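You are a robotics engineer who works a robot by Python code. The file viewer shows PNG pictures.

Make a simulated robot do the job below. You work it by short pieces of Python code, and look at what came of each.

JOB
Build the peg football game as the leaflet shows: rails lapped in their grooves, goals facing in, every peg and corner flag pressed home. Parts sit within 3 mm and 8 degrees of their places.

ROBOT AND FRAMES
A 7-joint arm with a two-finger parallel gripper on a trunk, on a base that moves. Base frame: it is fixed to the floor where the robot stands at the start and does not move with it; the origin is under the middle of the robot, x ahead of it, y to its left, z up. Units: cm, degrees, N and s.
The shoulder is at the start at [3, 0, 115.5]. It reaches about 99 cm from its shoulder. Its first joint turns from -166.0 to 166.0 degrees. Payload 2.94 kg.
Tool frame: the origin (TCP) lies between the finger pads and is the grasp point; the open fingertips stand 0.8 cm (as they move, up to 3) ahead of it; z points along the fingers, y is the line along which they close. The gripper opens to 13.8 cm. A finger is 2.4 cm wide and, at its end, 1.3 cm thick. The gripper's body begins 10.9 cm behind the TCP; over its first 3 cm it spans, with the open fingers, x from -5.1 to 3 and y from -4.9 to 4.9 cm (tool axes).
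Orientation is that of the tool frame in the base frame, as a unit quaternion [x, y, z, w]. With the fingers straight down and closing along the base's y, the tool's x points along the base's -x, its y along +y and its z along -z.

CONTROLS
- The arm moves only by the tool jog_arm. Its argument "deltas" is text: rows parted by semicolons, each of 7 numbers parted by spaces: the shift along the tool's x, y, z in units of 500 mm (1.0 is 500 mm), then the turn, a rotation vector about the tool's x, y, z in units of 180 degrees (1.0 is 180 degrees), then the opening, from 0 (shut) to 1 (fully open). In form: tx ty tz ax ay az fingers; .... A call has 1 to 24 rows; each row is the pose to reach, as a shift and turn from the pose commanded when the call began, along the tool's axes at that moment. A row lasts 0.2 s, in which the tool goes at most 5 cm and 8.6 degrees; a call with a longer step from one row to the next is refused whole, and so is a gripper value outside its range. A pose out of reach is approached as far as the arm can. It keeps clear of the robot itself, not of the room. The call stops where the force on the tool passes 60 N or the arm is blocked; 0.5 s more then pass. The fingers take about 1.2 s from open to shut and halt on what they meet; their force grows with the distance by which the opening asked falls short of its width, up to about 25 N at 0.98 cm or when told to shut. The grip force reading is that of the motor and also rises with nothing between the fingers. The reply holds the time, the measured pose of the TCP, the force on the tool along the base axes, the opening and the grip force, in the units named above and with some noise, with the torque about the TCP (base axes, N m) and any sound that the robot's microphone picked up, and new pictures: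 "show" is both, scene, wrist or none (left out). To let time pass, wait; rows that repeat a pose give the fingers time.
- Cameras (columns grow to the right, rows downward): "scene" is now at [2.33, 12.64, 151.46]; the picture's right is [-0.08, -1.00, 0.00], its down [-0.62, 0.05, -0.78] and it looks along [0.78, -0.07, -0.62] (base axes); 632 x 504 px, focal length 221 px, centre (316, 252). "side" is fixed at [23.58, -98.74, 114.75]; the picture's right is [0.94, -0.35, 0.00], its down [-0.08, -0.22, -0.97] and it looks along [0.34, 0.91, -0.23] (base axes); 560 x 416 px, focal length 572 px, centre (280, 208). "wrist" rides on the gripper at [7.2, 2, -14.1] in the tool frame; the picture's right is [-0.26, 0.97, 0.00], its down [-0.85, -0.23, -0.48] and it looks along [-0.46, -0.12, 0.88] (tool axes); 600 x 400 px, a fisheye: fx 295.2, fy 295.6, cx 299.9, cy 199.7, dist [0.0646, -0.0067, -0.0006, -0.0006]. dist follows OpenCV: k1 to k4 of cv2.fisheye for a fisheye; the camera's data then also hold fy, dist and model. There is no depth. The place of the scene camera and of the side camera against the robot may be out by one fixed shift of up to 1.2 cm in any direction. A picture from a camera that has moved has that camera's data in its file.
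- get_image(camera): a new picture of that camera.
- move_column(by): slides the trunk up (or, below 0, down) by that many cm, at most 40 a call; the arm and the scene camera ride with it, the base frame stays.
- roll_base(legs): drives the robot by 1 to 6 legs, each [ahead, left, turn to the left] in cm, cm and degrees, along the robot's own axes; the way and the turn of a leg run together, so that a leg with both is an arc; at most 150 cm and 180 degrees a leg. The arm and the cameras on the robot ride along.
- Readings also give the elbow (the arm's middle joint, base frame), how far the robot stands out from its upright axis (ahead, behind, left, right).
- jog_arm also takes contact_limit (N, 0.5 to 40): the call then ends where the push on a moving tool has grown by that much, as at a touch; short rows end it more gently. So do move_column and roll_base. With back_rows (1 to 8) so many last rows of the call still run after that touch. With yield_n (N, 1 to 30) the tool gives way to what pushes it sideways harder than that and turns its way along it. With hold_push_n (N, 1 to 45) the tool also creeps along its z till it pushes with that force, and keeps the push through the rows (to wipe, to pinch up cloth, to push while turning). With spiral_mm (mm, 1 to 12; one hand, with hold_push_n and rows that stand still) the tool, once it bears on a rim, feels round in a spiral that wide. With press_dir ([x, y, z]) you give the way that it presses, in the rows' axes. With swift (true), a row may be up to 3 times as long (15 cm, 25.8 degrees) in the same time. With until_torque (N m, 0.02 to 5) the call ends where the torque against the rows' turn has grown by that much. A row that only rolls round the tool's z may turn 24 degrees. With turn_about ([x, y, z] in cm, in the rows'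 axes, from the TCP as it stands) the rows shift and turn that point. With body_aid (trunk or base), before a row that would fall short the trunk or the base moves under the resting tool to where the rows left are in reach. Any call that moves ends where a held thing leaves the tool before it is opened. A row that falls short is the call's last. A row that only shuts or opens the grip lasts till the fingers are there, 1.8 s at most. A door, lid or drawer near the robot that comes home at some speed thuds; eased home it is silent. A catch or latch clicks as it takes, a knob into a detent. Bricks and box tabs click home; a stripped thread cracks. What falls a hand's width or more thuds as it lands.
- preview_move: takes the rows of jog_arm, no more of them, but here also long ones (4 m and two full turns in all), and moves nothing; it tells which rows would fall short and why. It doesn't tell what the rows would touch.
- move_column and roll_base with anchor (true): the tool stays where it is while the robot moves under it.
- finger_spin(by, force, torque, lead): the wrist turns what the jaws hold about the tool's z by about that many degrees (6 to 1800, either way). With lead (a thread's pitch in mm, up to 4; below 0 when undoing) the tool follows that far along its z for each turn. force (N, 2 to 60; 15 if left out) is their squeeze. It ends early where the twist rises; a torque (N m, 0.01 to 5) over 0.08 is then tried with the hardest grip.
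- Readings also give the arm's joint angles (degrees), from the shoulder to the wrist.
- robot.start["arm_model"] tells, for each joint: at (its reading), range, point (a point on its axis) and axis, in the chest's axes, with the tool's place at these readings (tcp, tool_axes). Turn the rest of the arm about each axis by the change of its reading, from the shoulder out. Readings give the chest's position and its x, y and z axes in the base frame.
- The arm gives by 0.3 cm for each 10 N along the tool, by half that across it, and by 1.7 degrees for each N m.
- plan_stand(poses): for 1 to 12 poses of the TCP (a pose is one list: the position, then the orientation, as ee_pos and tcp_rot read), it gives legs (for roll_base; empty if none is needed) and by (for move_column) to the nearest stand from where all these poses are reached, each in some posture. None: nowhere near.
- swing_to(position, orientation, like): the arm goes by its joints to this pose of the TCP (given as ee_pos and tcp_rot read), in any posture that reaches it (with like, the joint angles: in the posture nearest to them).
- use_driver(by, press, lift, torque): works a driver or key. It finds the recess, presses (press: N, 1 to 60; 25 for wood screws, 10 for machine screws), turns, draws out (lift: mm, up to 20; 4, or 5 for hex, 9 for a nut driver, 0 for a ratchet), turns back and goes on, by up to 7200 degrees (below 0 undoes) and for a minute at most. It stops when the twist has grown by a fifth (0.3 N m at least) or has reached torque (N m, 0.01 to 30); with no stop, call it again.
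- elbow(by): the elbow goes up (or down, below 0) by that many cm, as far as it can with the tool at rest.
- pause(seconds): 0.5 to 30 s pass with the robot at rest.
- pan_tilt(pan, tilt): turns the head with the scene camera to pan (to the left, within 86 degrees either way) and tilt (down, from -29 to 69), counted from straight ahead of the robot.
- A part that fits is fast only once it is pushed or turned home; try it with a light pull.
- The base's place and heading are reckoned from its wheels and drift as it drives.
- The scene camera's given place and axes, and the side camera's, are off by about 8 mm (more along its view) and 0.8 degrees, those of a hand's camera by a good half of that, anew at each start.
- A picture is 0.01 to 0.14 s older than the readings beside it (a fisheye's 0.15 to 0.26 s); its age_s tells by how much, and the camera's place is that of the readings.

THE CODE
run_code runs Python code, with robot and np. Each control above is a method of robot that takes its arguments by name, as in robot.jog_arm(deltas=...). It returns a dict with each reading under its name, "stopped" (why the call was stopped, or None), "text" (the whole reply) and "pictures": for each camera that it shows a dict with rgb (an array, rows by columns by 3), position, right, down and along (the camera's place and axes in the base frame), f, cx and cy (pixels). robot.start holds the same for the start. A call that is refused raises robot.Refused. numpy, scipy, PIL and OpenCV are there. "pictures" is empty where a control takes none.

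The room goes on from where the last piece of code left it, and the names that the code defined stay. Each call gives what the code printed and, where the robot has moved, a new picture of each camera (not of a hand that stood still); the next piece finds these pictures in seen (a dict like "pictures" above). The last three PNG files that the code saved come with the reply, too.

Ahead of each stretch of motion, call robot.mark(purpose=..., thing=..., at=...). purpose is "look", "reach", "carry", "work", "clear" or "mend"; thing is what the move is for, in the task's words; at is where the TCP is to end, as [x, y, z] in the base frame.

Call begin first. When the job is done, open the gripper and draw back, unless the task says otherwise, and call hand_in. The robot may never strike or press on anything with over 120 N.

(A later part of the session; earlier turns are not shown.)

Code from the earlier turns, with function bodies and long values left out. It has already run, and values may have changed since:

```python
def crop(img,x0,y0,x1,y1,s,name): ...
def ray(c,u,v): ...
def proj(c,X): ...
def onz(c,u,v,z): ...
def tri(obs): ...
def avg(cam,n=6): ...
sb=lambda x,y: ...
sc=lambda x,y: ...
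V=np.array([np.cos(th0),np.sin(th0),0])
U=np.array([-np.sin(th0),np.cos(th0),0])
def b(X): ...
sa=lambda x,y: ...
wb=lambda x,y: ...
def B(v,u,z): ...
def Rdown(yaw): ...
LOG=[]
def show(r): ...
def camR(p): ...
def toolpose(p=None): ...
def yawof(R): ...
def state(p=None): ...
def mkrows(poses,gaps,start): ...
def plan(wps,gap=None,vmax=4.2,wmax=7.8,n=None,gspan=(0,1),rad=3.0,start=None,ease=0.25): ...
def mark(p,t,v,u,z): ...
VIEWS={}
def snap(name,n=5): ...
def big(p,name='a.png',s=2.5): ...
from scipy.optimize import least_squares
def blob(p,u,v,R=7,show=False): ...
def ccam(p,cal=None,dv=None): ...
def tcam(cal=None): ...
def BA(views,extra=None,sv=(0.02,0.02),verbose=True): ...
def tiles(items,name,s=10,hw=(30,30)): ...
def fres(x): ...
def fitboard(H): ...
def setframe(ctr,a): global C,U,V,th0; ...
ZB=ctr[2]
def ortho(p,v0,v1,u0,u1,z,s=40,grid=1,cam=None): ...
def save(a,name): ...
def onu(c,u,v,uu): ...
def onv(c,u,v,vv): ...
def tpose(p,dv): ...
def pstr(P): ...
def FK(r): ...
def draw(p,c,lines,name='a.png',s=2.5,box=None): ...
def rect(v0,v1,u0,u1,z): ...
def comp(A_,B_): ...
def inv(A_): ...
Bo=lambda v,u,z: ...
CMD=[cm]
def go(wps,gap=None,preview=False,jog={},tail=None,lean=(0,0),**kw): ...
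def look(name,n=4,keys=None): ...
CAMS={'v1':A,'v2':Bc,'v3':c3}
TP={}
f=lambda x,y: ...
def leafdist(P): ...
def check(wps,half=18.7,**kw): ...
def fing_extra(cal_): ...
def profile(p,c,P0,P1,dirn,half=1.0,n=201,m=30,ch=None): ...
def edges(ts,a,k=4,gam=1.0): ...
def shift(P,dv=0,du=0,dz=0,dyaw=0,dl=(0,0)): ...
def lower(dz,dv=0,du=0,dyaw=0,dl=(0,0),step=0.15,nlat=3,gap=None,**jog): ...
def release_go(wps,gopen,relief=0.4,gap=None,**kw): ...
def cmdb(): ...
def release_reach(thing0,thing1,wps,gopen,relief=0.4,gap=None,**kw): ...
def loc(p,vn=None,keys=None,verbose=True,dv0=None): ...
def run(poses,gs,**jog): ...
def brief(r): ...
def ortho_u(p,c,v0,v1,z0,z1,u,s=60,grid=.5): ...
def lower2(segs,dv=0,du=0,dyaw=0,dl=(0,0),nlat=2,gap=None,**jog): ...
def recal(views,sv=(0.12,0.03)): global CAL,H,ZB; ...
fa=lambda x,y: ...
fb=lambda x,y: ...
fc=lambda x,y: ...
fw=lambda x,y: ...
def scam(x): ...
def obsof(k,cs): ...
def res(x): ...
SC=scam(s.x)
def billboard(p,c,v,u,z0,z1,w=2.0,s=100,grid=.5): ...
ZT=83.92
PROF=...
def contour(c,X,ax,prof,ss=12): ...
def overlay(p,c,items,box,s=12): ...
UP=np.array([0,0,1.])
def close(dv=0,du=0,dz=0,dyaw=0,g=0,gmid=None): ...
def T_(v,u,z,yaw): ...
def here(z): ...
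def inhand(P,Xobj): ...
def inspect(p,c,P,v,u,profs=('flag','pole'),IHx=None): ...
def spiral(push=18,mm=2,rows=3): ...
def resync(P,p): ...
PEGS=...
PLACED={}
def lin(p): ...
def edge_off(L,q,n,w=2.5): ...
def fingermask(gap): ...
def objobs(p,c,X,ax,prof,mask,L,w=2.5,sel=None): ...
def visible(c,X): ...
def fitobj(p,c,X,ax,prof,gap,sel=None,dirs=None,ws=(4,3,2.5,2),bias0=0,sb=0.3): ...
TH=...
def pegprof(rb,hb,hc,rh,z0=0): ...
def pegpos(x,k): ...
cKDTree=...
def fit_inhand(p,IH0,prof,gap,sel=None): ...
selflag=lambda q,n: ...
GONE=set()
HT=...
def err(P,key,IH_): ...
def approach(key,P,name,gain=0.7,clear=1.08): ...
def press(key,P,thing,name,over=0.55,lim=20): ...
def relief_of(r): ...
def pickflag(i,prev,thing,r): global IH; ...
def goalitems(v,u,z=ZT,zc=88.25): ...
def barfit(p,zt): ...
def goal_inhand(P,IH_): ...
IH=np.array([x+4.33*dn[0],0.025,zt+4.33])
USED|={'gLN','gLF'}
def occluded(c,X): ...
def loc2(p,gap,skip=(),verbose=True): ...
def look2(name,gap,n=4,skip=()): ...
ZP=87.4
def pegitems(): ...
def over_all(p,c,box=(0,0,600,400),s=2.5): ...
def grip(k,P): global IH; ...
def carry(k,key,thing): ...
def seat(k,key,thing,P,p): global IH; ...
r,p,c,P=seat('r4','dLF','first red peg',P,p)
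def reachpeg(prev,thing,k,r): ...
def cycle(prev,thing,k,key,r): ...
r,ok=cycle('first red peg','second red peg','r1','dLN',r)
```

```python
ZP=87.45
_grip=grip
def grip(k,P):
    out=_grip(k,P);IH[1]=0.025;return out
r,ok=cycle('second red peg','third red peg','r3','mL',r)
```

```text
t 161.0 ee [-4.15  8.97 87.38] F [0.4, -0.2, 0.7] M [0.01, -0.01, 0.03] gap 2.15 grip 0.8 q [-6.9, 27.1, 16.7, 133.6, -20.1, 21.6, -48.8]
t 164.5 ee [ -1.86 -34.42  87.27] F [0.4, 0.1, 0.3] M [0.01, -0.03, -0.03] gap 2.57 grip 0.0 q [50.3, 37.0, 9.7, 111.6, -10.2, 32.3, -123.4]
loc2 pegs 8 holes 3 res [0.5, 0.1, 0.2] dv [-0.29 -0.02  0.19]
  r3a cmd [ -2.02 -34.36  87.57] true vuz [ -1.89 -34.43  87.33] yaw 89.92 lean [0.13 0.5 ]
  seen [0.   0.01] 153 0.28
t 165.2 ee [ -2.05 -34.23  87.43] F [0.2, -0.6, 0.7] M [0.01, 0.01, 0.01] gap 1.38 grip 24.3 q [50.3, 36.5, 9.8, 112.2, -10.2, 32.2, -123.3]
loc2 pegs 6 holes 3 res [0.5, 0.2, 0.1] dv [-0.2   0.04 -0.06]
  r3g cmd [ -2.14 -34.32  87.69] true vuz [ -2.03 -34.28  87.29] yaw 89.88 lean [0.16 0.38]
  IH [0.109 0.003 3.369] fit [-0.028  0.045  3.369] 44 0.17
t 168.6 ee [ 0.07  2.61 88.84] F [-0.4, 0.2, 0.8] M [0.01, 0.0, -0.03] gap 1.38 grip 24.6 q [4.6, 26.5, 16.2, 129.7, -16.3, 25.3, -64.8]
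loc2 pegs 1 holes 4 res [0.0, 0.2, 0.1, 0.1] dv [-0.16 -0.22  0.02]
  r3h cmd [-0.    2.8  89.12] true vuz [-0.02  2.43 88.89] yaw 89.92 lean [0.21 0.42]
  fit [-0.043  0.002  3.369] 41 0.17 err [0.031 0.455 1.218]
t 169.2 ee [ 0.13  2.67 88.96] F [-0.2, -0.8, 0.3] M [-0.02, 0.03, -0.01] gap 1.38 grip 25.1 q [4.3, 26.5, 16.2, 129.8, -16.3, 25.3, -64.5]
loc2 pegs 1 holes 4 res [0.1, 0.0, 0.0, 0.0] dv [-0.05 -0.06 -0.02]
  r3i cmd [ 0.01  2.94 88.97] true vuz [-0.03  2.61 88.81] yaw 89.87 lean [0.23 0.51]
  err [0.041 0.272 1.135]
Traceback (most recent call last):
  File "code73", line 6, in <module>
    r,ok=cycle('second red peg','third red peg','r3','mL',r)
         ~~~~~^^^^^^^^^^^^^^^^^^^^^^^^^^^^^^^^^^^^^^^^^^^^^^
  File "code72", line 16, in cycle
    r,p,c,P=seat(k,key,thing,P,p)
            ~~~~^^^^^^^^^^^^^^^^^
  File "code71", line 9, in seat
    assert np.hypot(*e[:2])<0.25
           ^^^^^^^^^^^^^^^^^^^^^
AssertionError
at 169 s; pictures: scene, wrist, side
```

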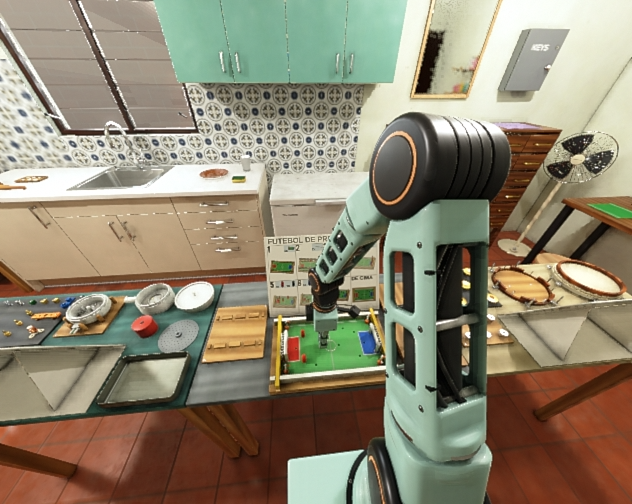

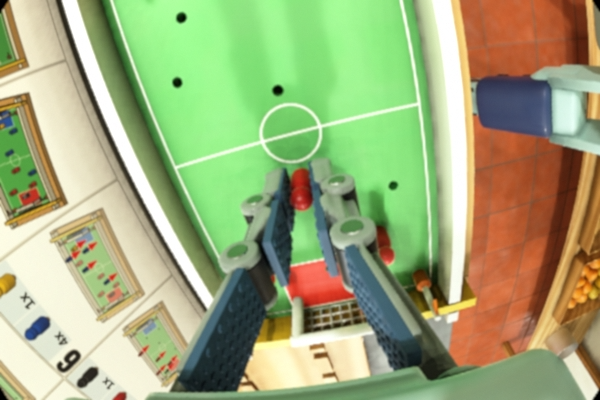

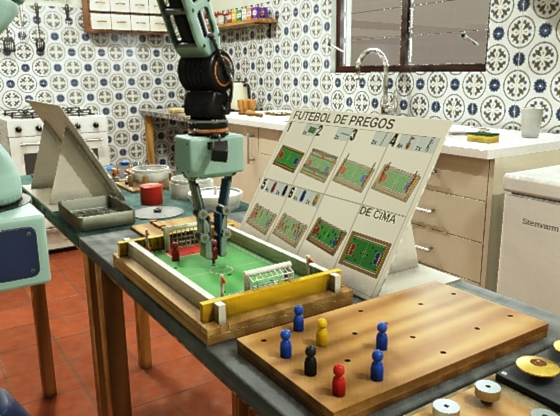

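```python
def push_home(k,key,thing,P):
    e=err(P,key,IH);print('  err',e)
    mark('work',thing,*HT[key],b(P[0])[2]-e[2]);nl=2 if np.hypot(*e[:2])<0.15 else 3
    r=lower2([(-0.14,0.14/nl+1e-4),(-(e[2]+0.62-0.14),0.15)],dv=e[0],du=e[1],nlat=nl,contact_limit=22)
    p,c,P=look2(k+'j',1.4);print('  err',err(P,key,IH),'fit',fit_inhand(p,IH,'peg',1.36)[0])
    return r,p,c,P
def seat(k,key,thing,P,p):
    X,n_,e_=fit_inhand(p,IH,'peg',1.36)
    if abs(X[0]+0.055-IH[0])<0.2 and n_>25 and e_<0.3: IH[0]=(IH[0]+2*(X[0]+0.055))/3
    e=err(P,key,IH)
    lower2([(-max(e[2]-1.15,0.12),0.22)],dv=0.85*e[0],du=0.85*e[1])
    p,c,P=look2(k+'i',1.4);e=err(P,key,IH)
    assert np.hypot(*e[:2])<0.3
    return push_home(k,key,thing,P)
IH[0]=0.045
r,p,c,P=push_home('r3','mL','third red peg',TP['r3i'])
if 'snap' in r['text']: PLACED['mL']='r3'
inspect(p,c,P,*HT['mL'],profs=('peg',))
```

```text
err [0.041 0.209 1.136]
t 172.3 ee [ 0.23  3.01 87.59] F [0.8, -2.5, 13.6] M [-0.01, -0.01, 0.04] gap 1.38 grip 25.4 q [2.4, 28.5, 14.8, 129.5, -17.6, 23.4, -62.7]
loc2 pegs 1 holes 4 res [0.0, 0.1, 0.0, 0.0] dv [-0.11 -0.1   0.09]
  r3j cmd [ 0.05  3.15 87.22] true vuz [ 0.11  2.96 87.72] yaw 89.76 lean [0.43 0.42]
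  err [-0.109 -0.14   0.042] fit [0.088 0.148 3.369]
at 172 s; pictures: scene, wrist, side, b.png
```

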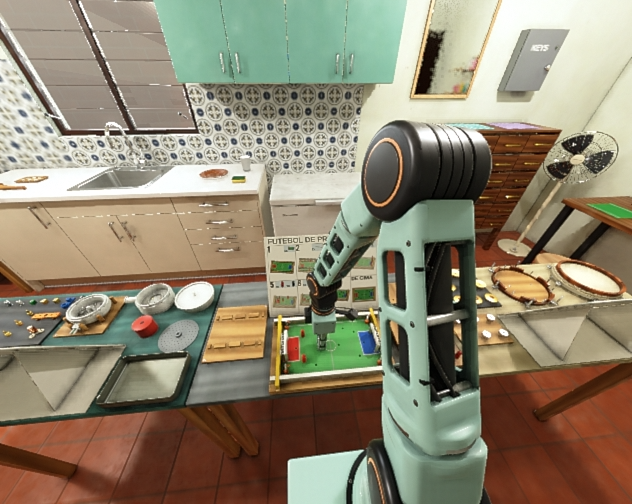

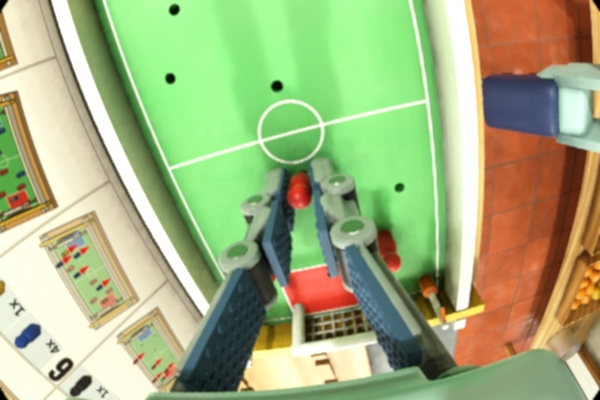

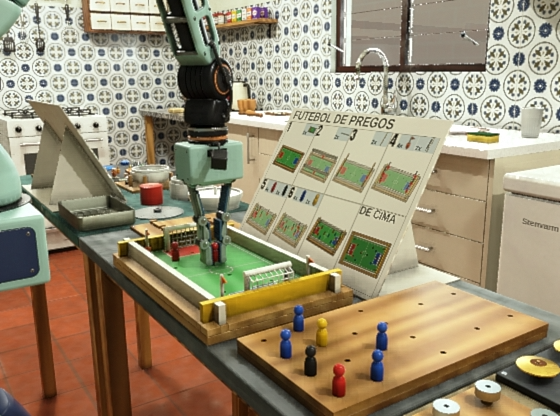

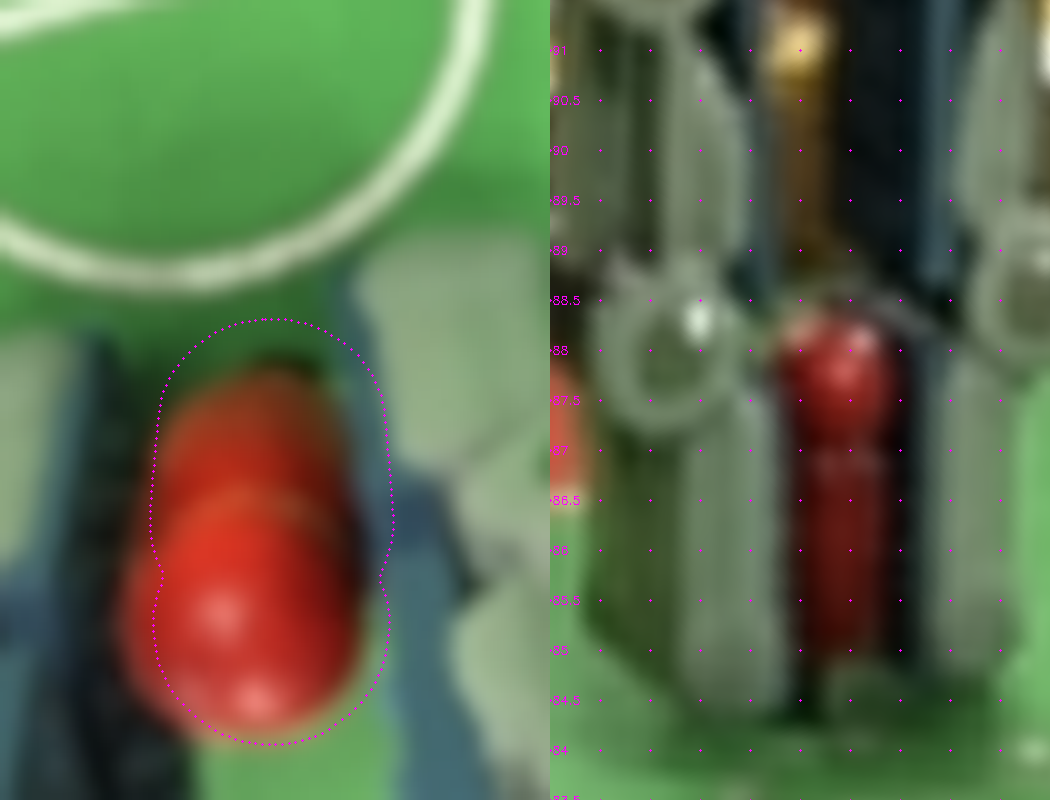

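```python
D4=avg('side',10);p=VIEWS['r3j'];c=CAMS['r3j'];P=TP['r3j']
d=B(0,2.8,0)-SC['position'];d[2]=0;d/=np.linalg.norm(d);e_=np.array([d[1],-d[0],0])
hs=proj(SC,B(0,2.8,87.75)+0.34*e_)[0]
Xh,ee=tri([(c,298.7,196.4),(SC,*hs)]);print('head',b(Xh),ee,'tool',inhand(P,Xh))
def pegfit(p,x0,gap=1.36):
    L=lin(p);mask=fingermask(gap);x=np.array(x0,float);tcm=tcam()
    def model(x):
        ax=np.array([np.sin(x[3]),0,-np.cos(x[3])]);return np.array([x[0],x[1],x[2]]),ax
    for w in (3,2.5,2,2):
        X,ax=model(x);q,n=contour(tcm,X,ax,PROF['peg']);off,ok=edge_off(L,q,n,w)
        qi=q.round().astype(int);ok&=(qi[:,0]<309)
        q,n,off=q[ok],n[ok],off[ok];J=np.zeros((len(q),4))
        for i,st in enumerate((.1,.1,.3,.05)):
            x2=x.copy();x2[i]+=st;q2,n2=contour(tcm,*model(x2),PROF['peg']);j=cKDTree(q2).query(q)[1];J[:,i]=((q2[j]-q)*n2[j]).sum(1)/st
        s=least_squares(lambda dd:np.r_[(J@dd-off-0.15)/.4,(x[1]+dd[1]-0.025)/.01,(x[2]+dd[2]-x0[2])/.03],np.zeros(4),loss='cauchy');x+=s.x
    return x,model(x)
ht=inhand(P,Xh)
x,(Xm,axm)=pegfit(p,[ht[0]-0.3,0.025,ht[2]+2.66,0.1]);print(x,np.degrees(x[3]))
Xw=P[0]+P[1].apply(Xm);aw=P[1].apply(axm);print('base',b(Xw),'tip',b(Xw-0.93*aw))
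PROF['pin']=[(-0.93,.22),(-.83,.3),(0,.3)]
a=overlay(p,tcam(),[(Xm,axm,'peg')],(275,150,330,220),13)
u0,v0=proj(SC,B(0,2.8,86))[0].astype(int)
p4=dict(D4);p4['rgb']=(255*(D4['rgb']/255.)**0.6).astype(np.uint8)
b2=overlay(p4,SC,[(Xw,aw,'peg'),(Xw,aw,'pin')],(u0-14,v0-18,u0+14,v0+17),26)
save(np.hstack([a,b2]),'a.png')
```

```text
head [ 0.138  2.406 87.843] [0.040464601087387114, 0.040464601087384235] tool [ 0.554 -0.032 -0.132]
[-0.063  0.025  2.676  0.188] 10.780282395223376
base [ 0.104  3.043 85.039] tip [ 0.112  3.224 84.127]
at 172 s; pictures: a.png
```

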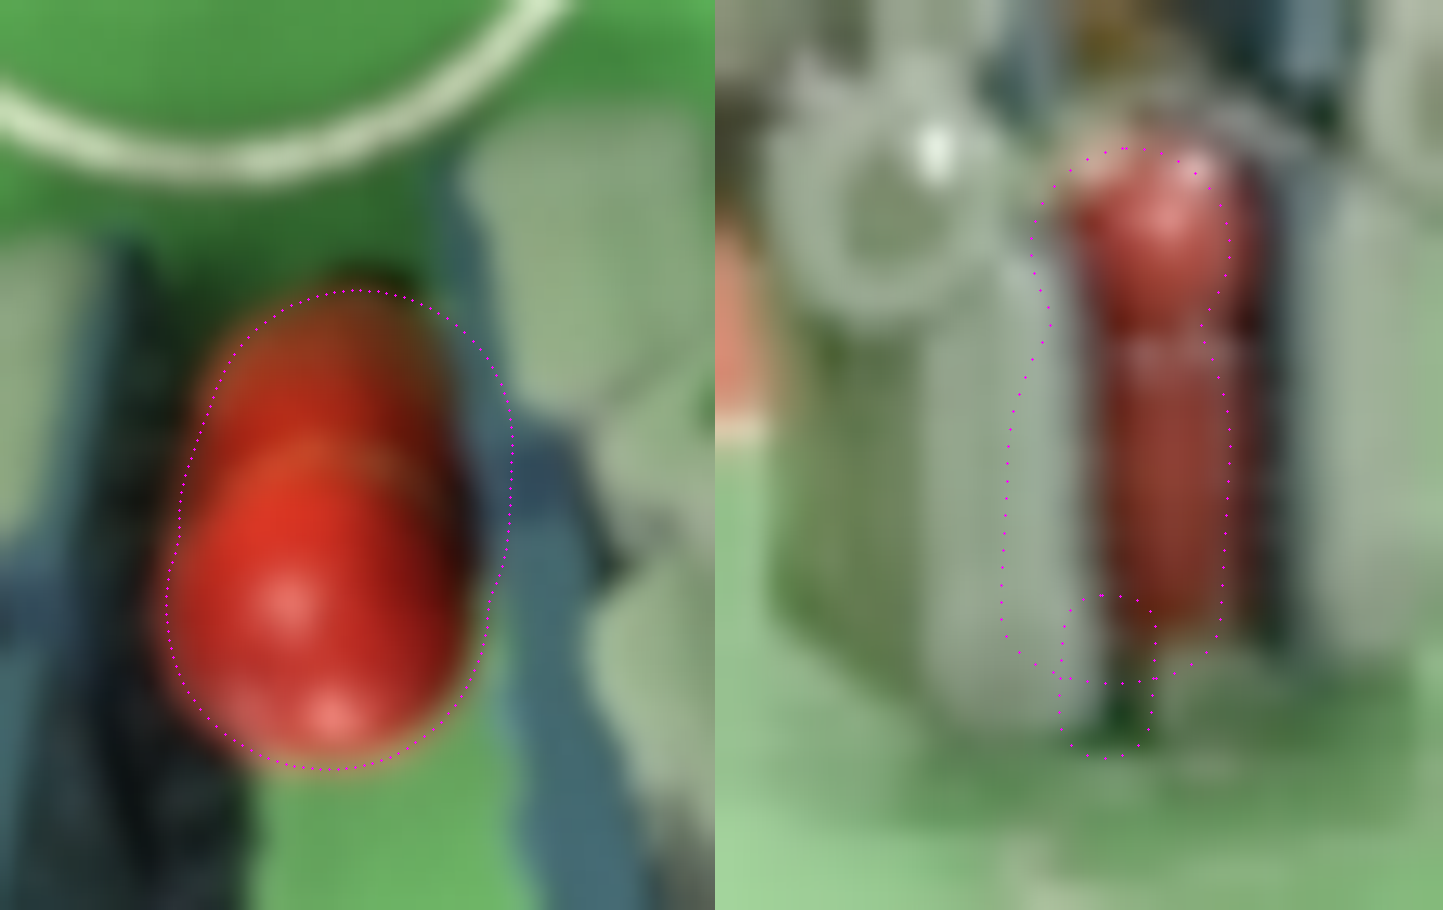

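```python
mark('mend','third red peg',0,2.6,88.2)
P0=CMD[0]
r=run([shift(P0,0,-0.03,0.45),shift(P0,-0.03,-0.1,0.9),shift(P0,-0.09,-0.3,1.1),shift(P0,-0.11,-0.38,1.1)],[0]*4)
p,c,P=look2('r3k',1.4,n=6)
def tiltfit(p,P,x0):
    x,(Xm,axm)=pegfit(p,x0);Xw=P[0]+P[1].apply(Xm);aw=P[1].apply(axm)
    print(x,np.degrees(x[3]).round(1),'base',b(Xw),'tip',b(Xw-0.85*aw))
    a=overlay(p,tcam(),[(Xm,axm,'peg')],(275,150,330,220),11)
    D4=avg('side',10)
    save(np.hstack([a,billboard(D4,SC,0,2.8,83.5,90.5,w=2.5,s=110)]),'a.png')
    return x,Xw,aw
x,Xw,aw=tiltfit(p,P,[-0.06,0.025,2.67,0.19])
```

```text
t 173.2 ee [ 0.1   2.83 88.33] F [0.2, 1.0, -1.0] M [-0.01, -0.01, 0.01] gap 1.38 grip 24.7 q [3.7, 27.4, 15.8, 129.6, -16.9, 24.4, -63.8]
loc2 pegs 1 holes 4 res [0.1, 0.2, 0.1, 0.1] dv [-0.01  0.18 -0.02]
  r3k cmd [-0.06  2.77 88.32] true vuz [ 0.1   2.96 88.17] yaw 89.96 lean [0.27 0.37]
[-0.113  0.006  2.681  0.195] 11.2 base [ 0.104  3.086 85.485] tip [ 0.108  3.256 84.652]
at 173 s; pictures: scene, wrist, side, a.png
```

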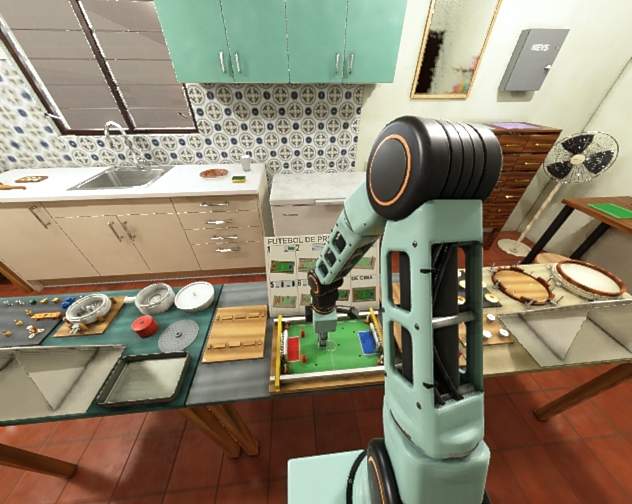

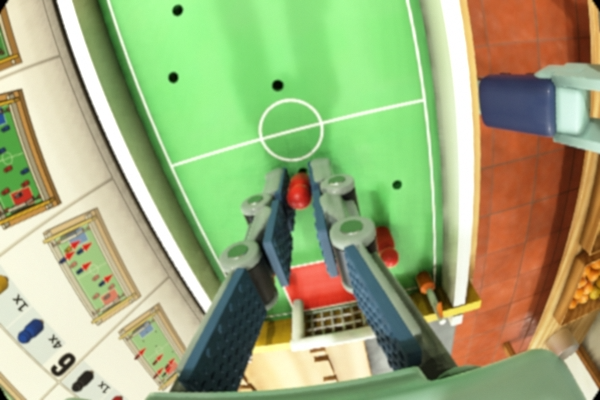

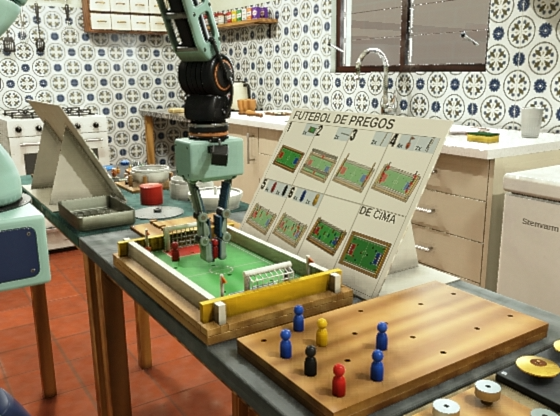

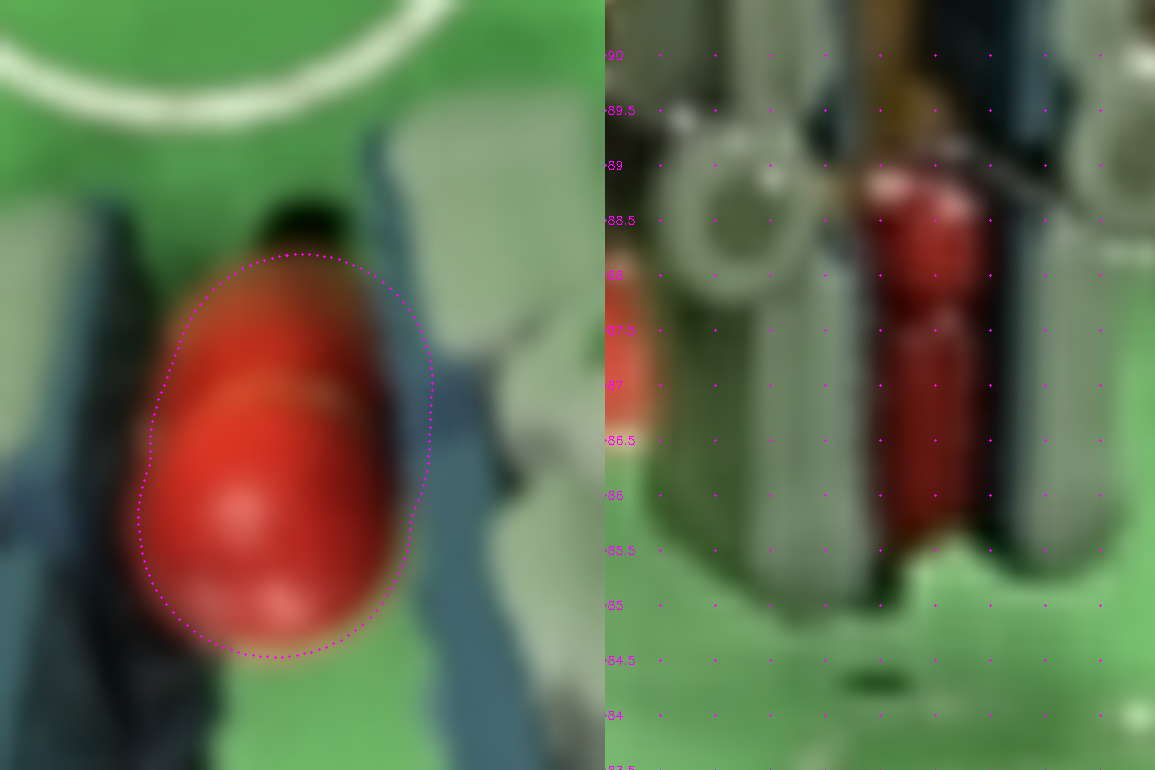

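```python
r=lower2([(-0.25,0.09)],dv=-0.12,du=-0.2,nlat=2)
p,c,P=look2('r3l',1.4,n=6)
x,Xw,aw=tiltfit(p,P,x)
```

```text
t 173.9 ee [-0.22  2.59 88.04] F [0.5, 0.3, 0.2] M [0.05, 0.03, 0.0] gap 1.38 grip 25.2 q [3.9, 27.5, 15.6, 130.1, -17.1, 23.9, -63.9]
loc2 pegs 1 holes 4 res [0.0, 0.1, 0.1, 0.1] dv [-0.08  0.08  0.18]
  r3l cmd [-0.18  2.57 88.07] true vuz [-0.12  2.58 88.12] yaw 89.81 lean [0.21 0.34]
[-0.102  0.005  2.693  0.188] 10.8 base [-0.114  2.698 85.426] tip [-0.111  2.862 84.592]
at 174 s; pictures: scene, wrist, side, a.png
```

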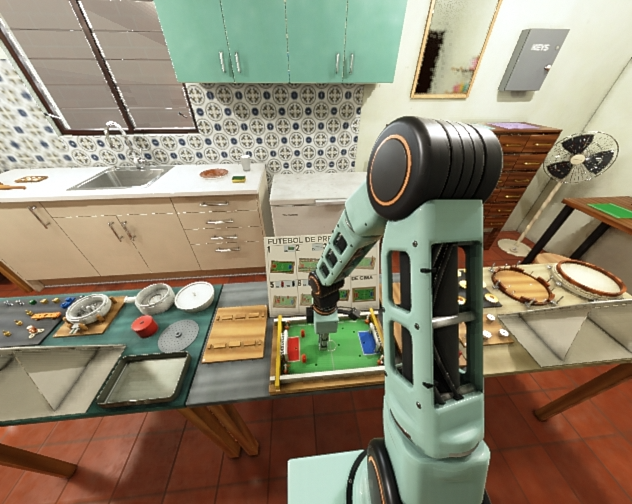

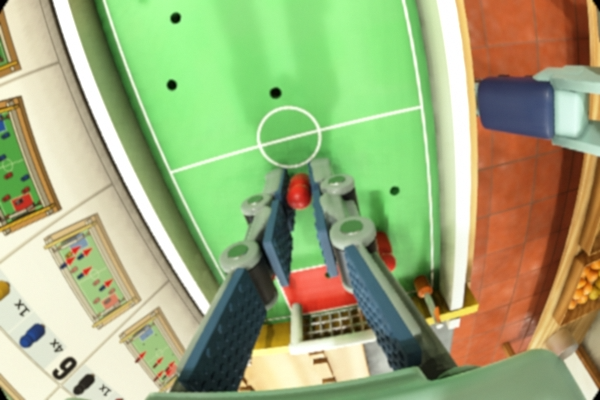

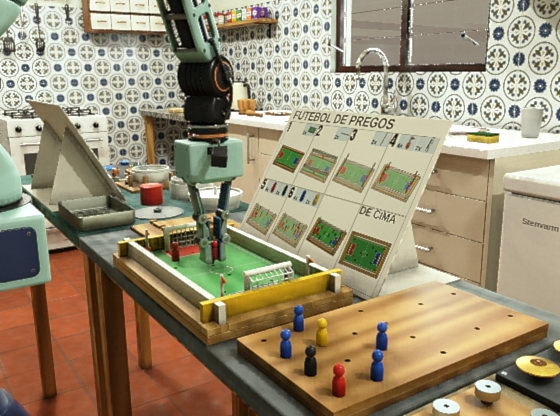

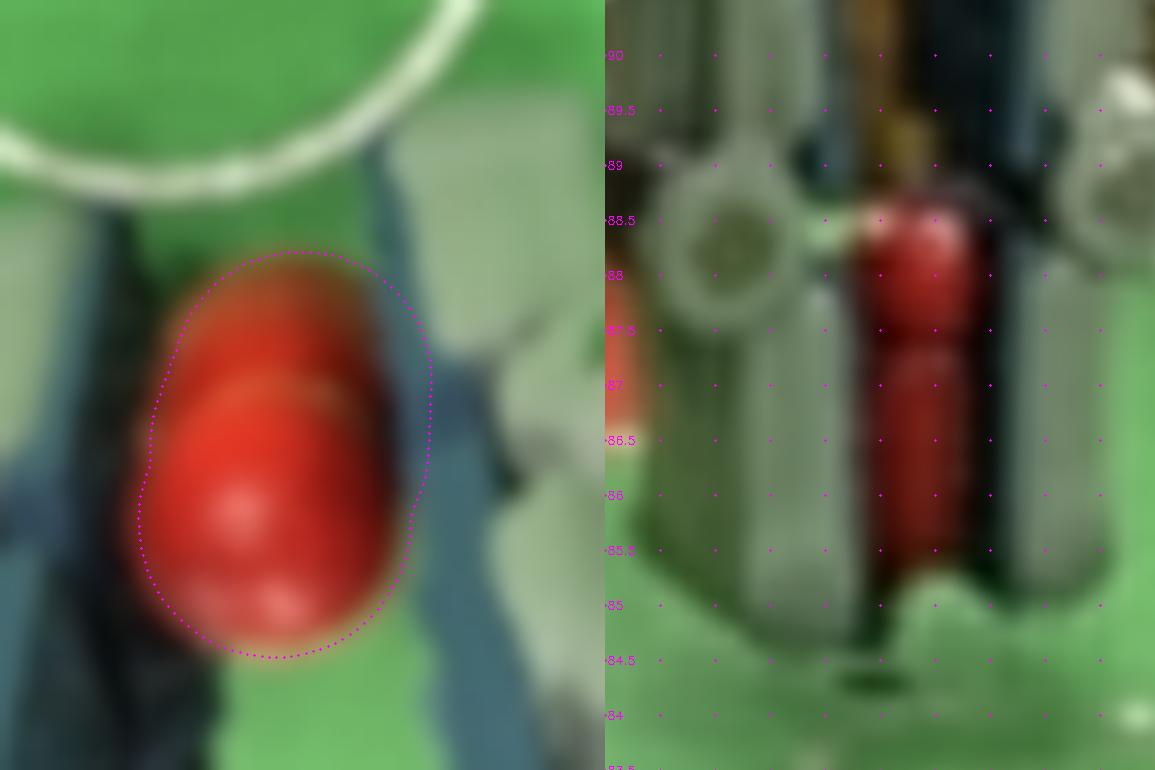

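```python
r=lower2([(-0.15,0.05)],dv=0.12,du=0.04,nlat=2)
p,c,P=look2('r3m',1.4,n=6)
x,Xw,aw=tiltfit(p,P,x)
```

```text
t 174.6 ee [-0.01  2.63 87.89] F [0.1, 0.4, -0.4] M [-0.01, 0.01, -0.04] gap 1.38 grip 25.1 q [3.5, 28.0, 15.4, 129.8, -17.2, 23.8, -63.6]
loc2 pegs 1 holes 4 res [0.0, 0.1, 0.0, 0.1] dv [-0.14 -0.21  0.06]
  r3m cmd [-0.06  2.61 87.92] true vuz [-0.06  2.54 87.94] yaw 89.90 lean [0.19 0.46]
[-0.111  0.002  2.706  0.189] 10.8 base [-0.055  2.677 85.238] tip [-0.052  2.843 84.405]
at 175 s; pictures: scene, wrist, side, a.png
```

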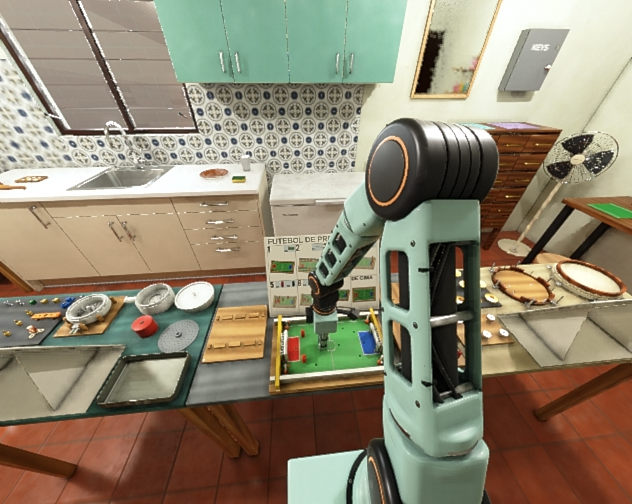

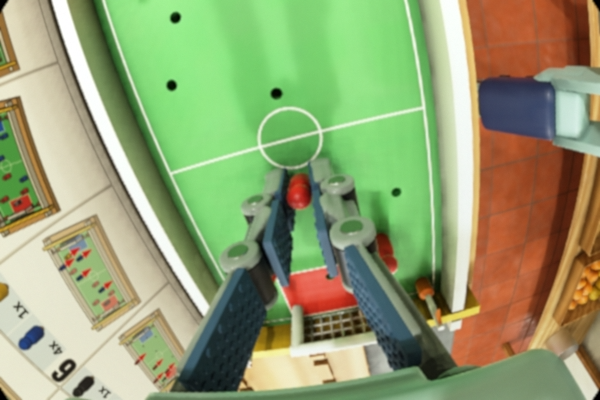

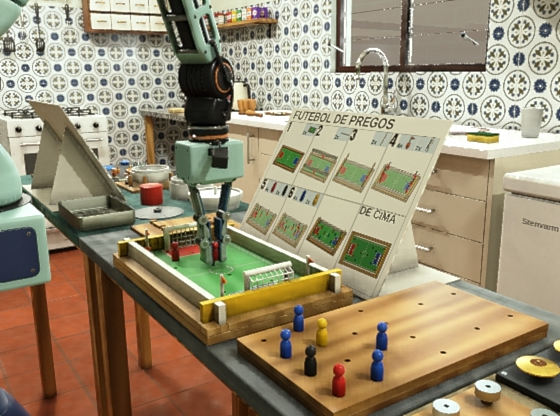

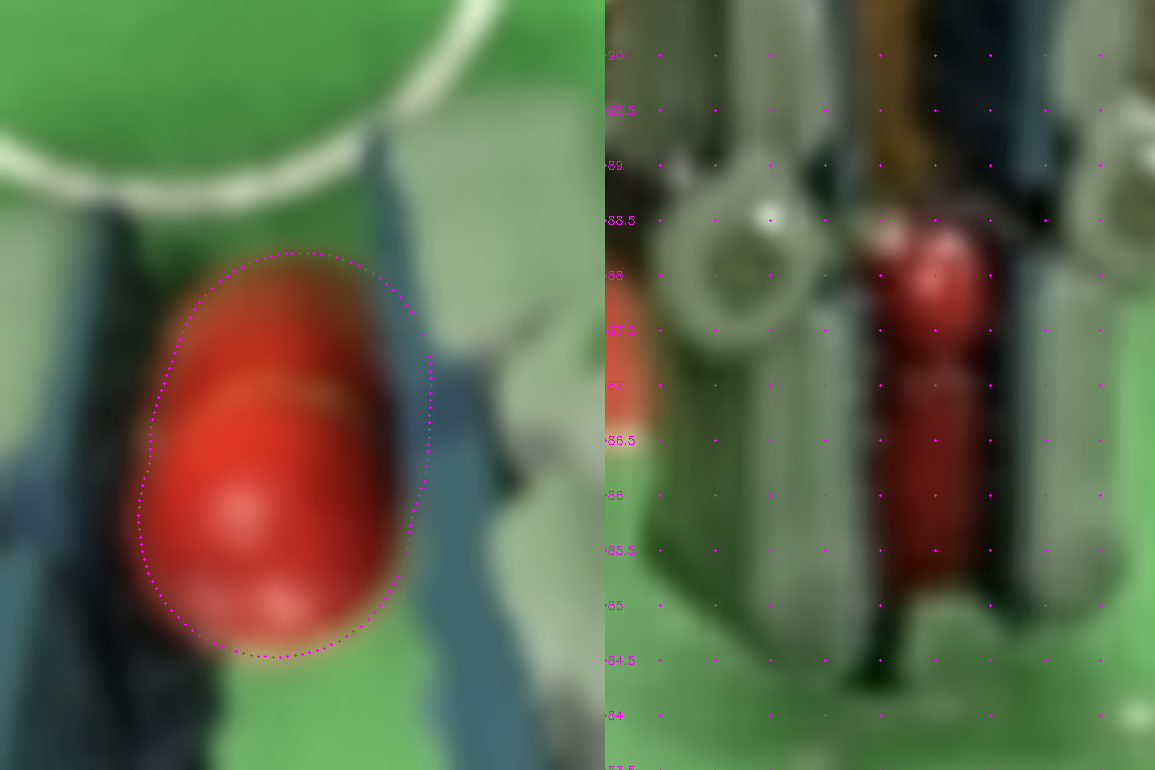

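```python
P0=CMD[0]
seq=[(0.03,0.02,-0.08),(0.05,0.04,-0.16),(0.05,0.06,-0.24),(0.05,0.1,-0.32),(0.05,0.17,-0.39),(0.05,0.24,-0.45),(0.05,0.3,-0.5)]
r=run([shift(P0,*s_) for s_ in seq],[0]*len(seq),contact_limit=8)
p,c,P=look2('r3n',1.4,n=6)
x,Xw,aw=tiltfit(p,P,x)
```

```text
t 176.3 ee [ 0.08  2.69 87.45] F [0.1, -6.7, 3.8] M [-0.19, 0.04, 0.0] gap 1.38 grip 25.2 q [2.6, 28.7, 14.7, 129.5, -17.8, 23.6, -62.7]
loc2 pegs 1 holes 4 res [0.1, 0.0, 0.1, 0.1] dv [-0.08 -0.09  0.02]
  r3n cmd [-0.01  2.91 87.42] true vuz [ 0.01  2.66 87.44] yaw 89.78 lean [0.15 0.16]
[-0.131 -0.001  2.718  0.194] 11.1 base [ 0.018  2.796 84.727] tip [ 0.021  2.963 83.893]
at 176 s; pictures: scene, wrist, side, a.png
```

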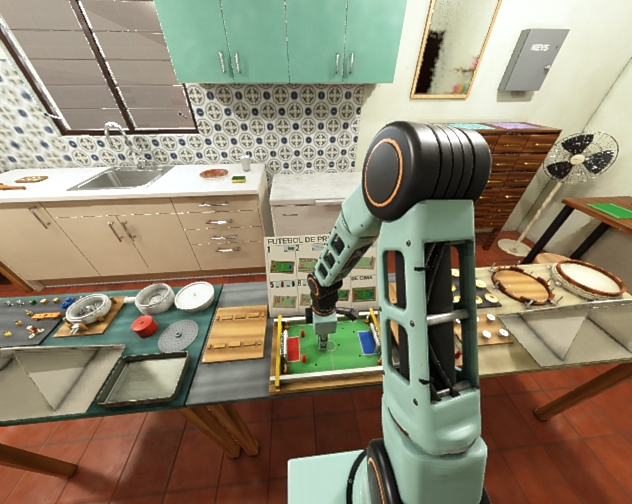

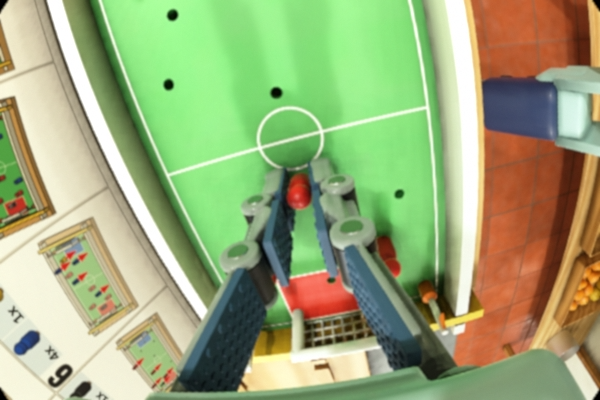

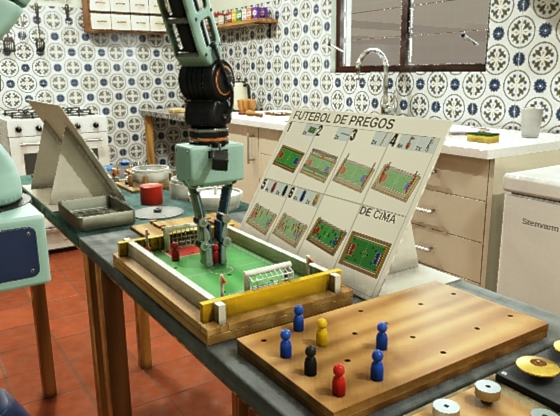

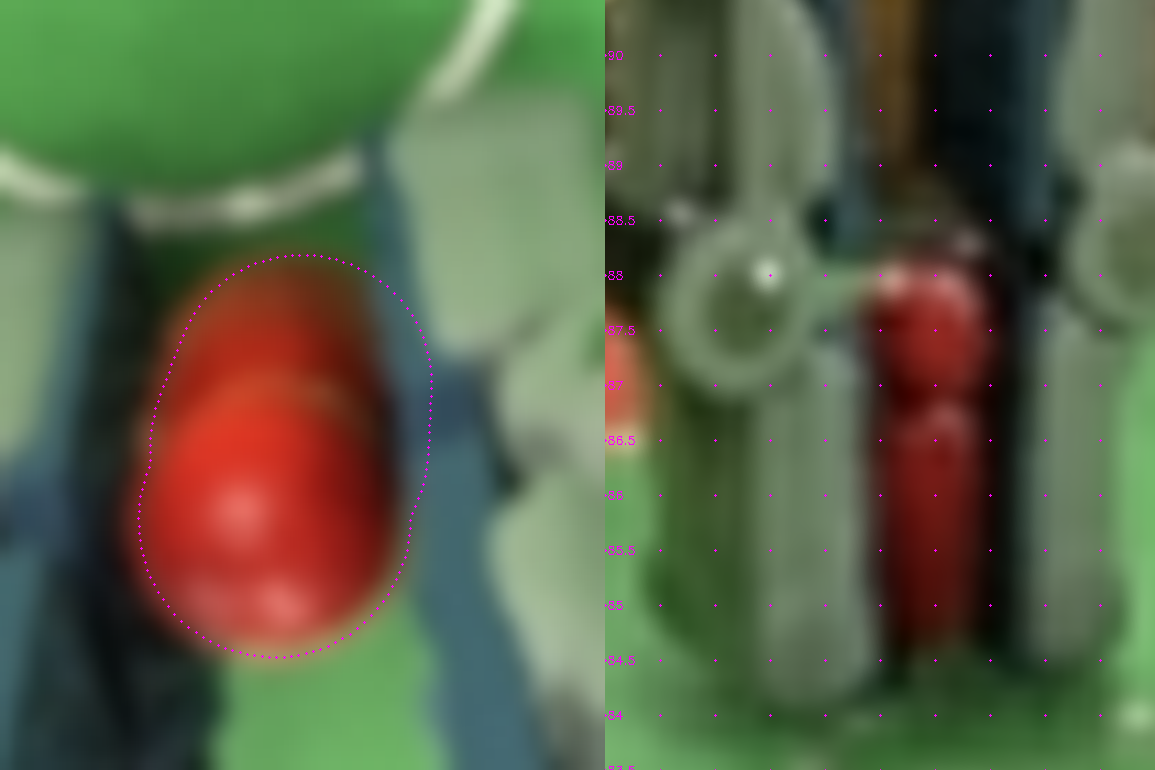

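```python
P0=CMD[0]
r=run([P0,shift(P0,0,0.06,0.02),shift(P0,0,0.12,0.03)],[1.22]*3)
p,c,P=look2('r3o',1.4,n=6)
x,Xw,aw=tiltfit(p,P,[x[0]+0.1,0.025,2.7,0.08])
```

```text
t 177.8 ee [-0.04  3.09 87.47] F [-0.8, -1.3, 1.4] M [-0.02, 0.01, -0.02] gap 1.38 grip 3.0 q [2.4, 28.9, 14.8, 129.4, -17.7, 23.5, -62.5]
loc2 pegs 1 holes 4 res [0.1, 0.2, 0.1, 0.2] dv [-0.04 -0.04 -0.05]
  r3o cmd [-0.01  3.03 87.45] true vuz [ 0.03  2.92 87.38] yaw 89.80 lean [0.07 0.27]
[ 0.065 -0.016  2.7    0.091] 5.2 base [ 0.054  2.873 84.676] tip [ 0.055  2.954 83.83 ]
at 178 s; pictures: scene, wrist, side, a.png
```

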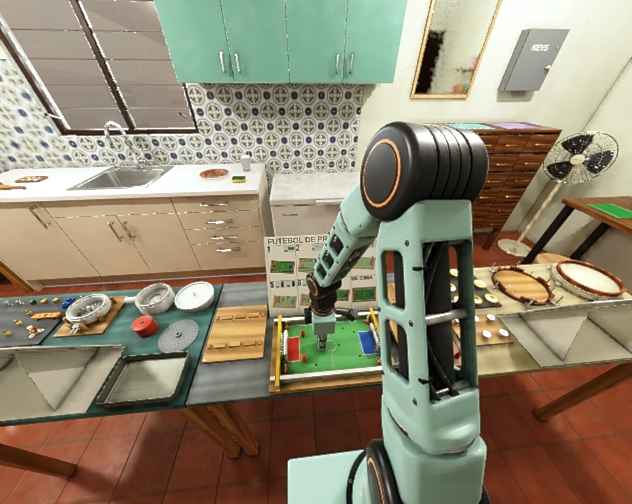

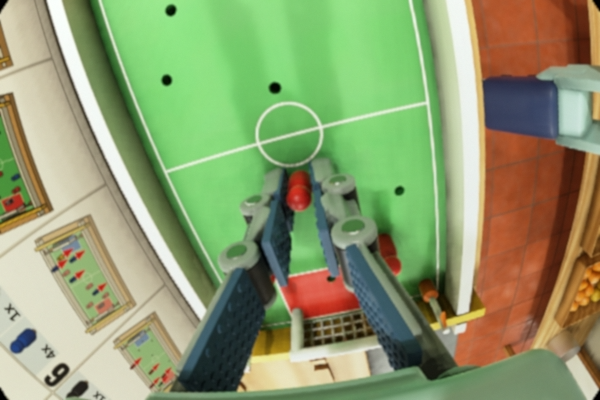

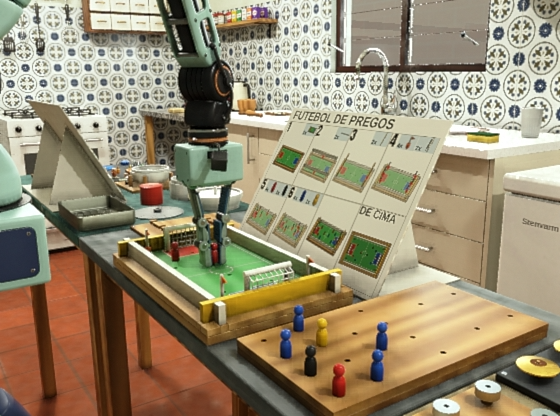

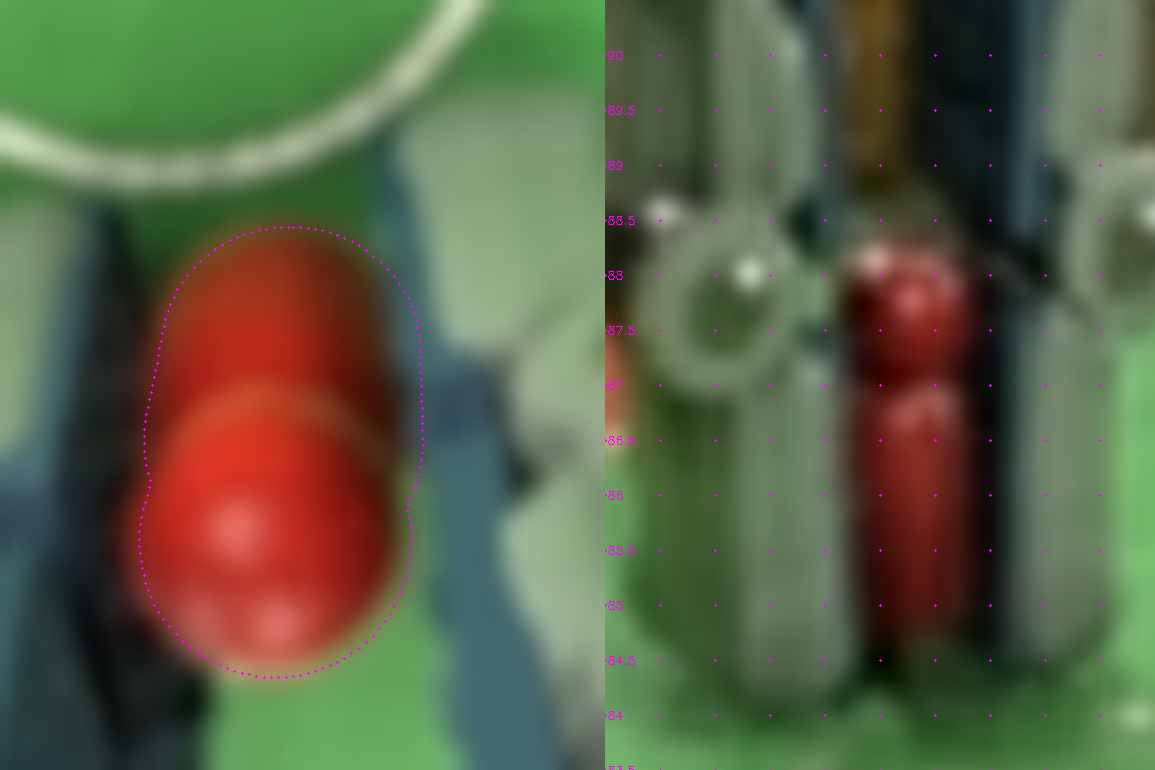

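```python
P0=CMD[0]
r=run([shift(P0,0,0.08,0.02),shift(P0,0,0.16,0.03)],[1.22]*2)
p,c,P=look2('r3p',1.4,n=6)
x,Xw,aw=tiltfit(p,P,[x[0]+0.1,0.025,2.58,0.03])
```

```text
t 178.5 ee [ 0.04  3.41 87.36] F [-0.2, -1.3, -0.5] M [-0.02, 0.01, 0.01] gap 1.38 grip 2.6 q [2.2, 28.9, 14.9, 129.4, -17.6, 23.5, -62.3]
loc2 pegs 1 holes 3 res [0.0, 0.0, 0.1] dv [-0.13  0.04  0.06]
  r3p cmd [-0.01  3.19 87.48] true vuz [-0.01  3.13 87.33] yaw 89.78 lean [0.05 0.26]
[ 0.135  0.01   2.564 -0.067] -3.9 base [-0.015  3.002 84.763] tip [-0.014  2.949 83.914]
at 179 s; pictures: scene, wrist, side, a.png
```

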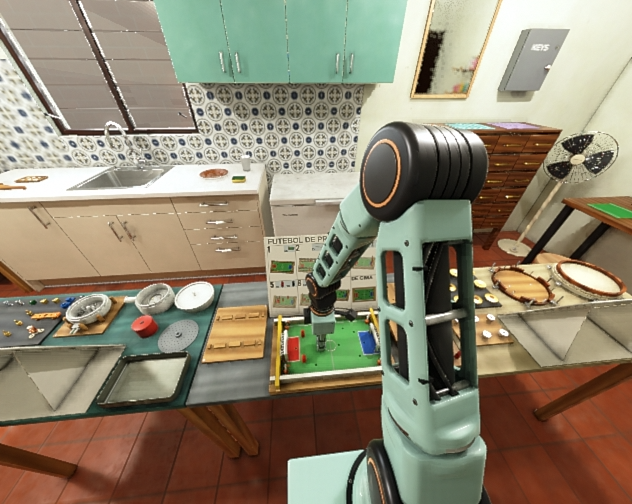

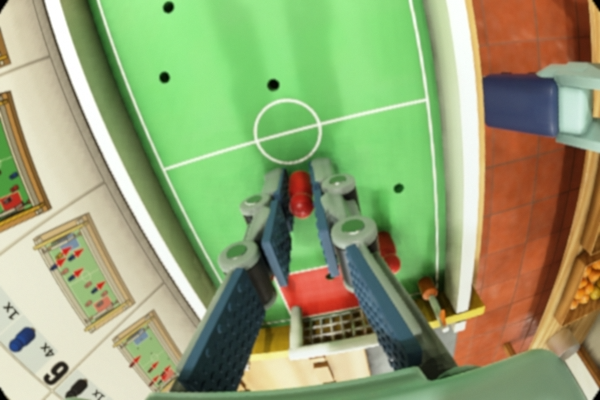

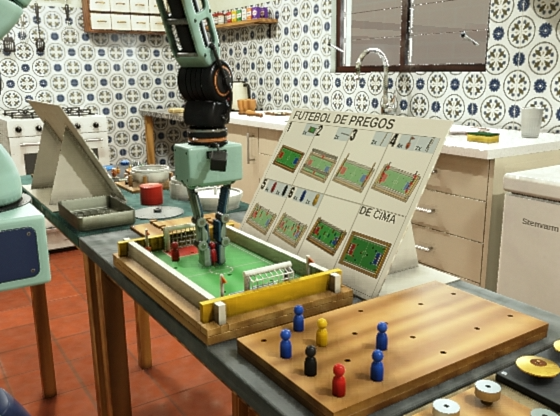

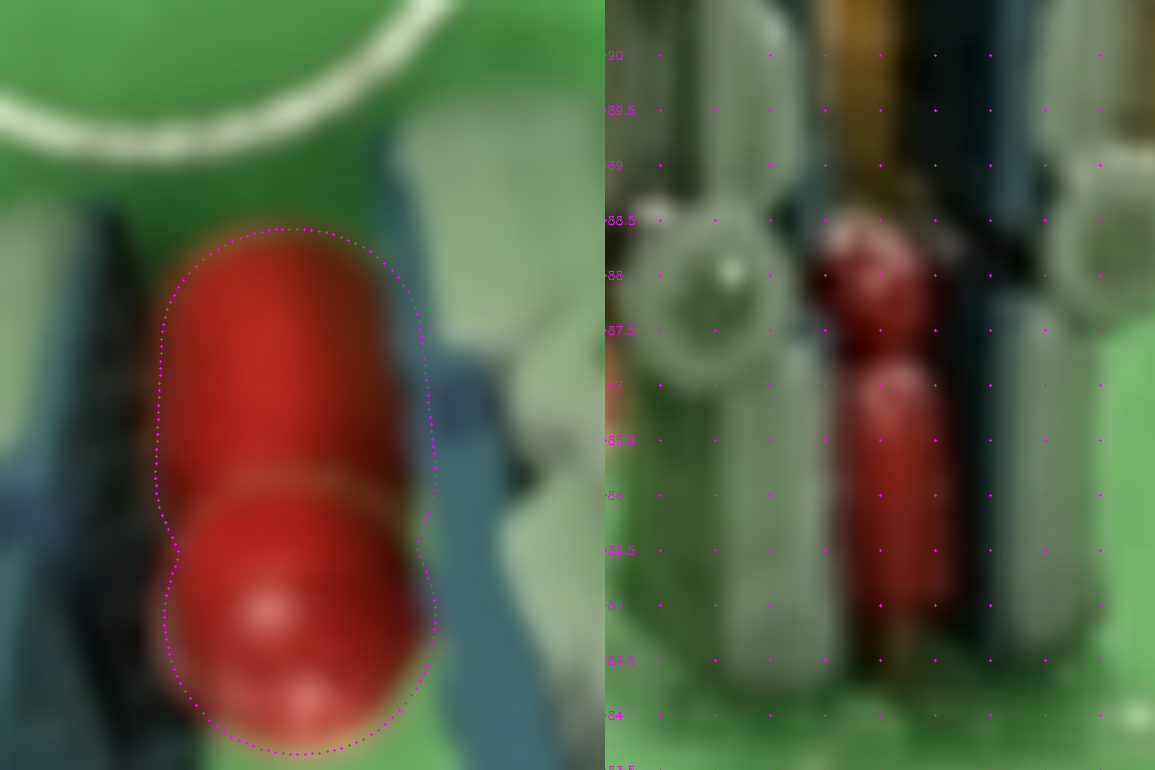

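```python
p,c,P=look2('r3z',1.36,n=8)
x,Xw,aw=tiltfit(p,P,[0.135,0.01,2.56,-0.067])
save(p['rgb'],'b.png')
print(LOG[-1]['text'])
```

```text
loc2 pegs 1 holes 3 res [0.0, 0.0, 0.1] dv [-0.13  0.04  0.06]
  r3z cmd [-0.01  3.19 87.48] true vuz [-0.01  3.13 87.33] yaw 89.78 lean [0.05 0.26]
[ 0.147  0.016  2.54  -0.067] -3.8 base [-0.02   2.991 84.787] tip [-0.019  2.938 83.938]
t: 178.5
ee_pos: [45.86, -8.45, 87.36]
tcp_rot: [0.778, -0.628, -0.002, -0.001]
wrist_force: [-0.2, -1.3, -0.5]
moment: [-0.02, 0.01, 0.01]
finger_gap: 1.38
gripper_force: 2.6
joint angles: [2.2, 28.9, 14.9, 129.4, -17.6, 23.5, -62.3]
elbow: [32.0, -18.76, 145.31]
joints allow a turn about the tool's z of: [310.0, -150.0]
trunk travel left (down, up): [-37.5, 7.9]
robot x, y, heading: [9.57, -24.06, 12.7]
stands out: [44.1, 28.3, 28.3, 28.3]
chest position: [9.54, -24.11, 115.45]
chest axes: [[0.9756, 0.2195, 0.0], [-0.2195, 0.9756, 0.0], [0.0, 0.0, 1.0]]
head pan, tilt: [-4.8, 38.4]
at 179 s; pictures: a.png, b.png
```

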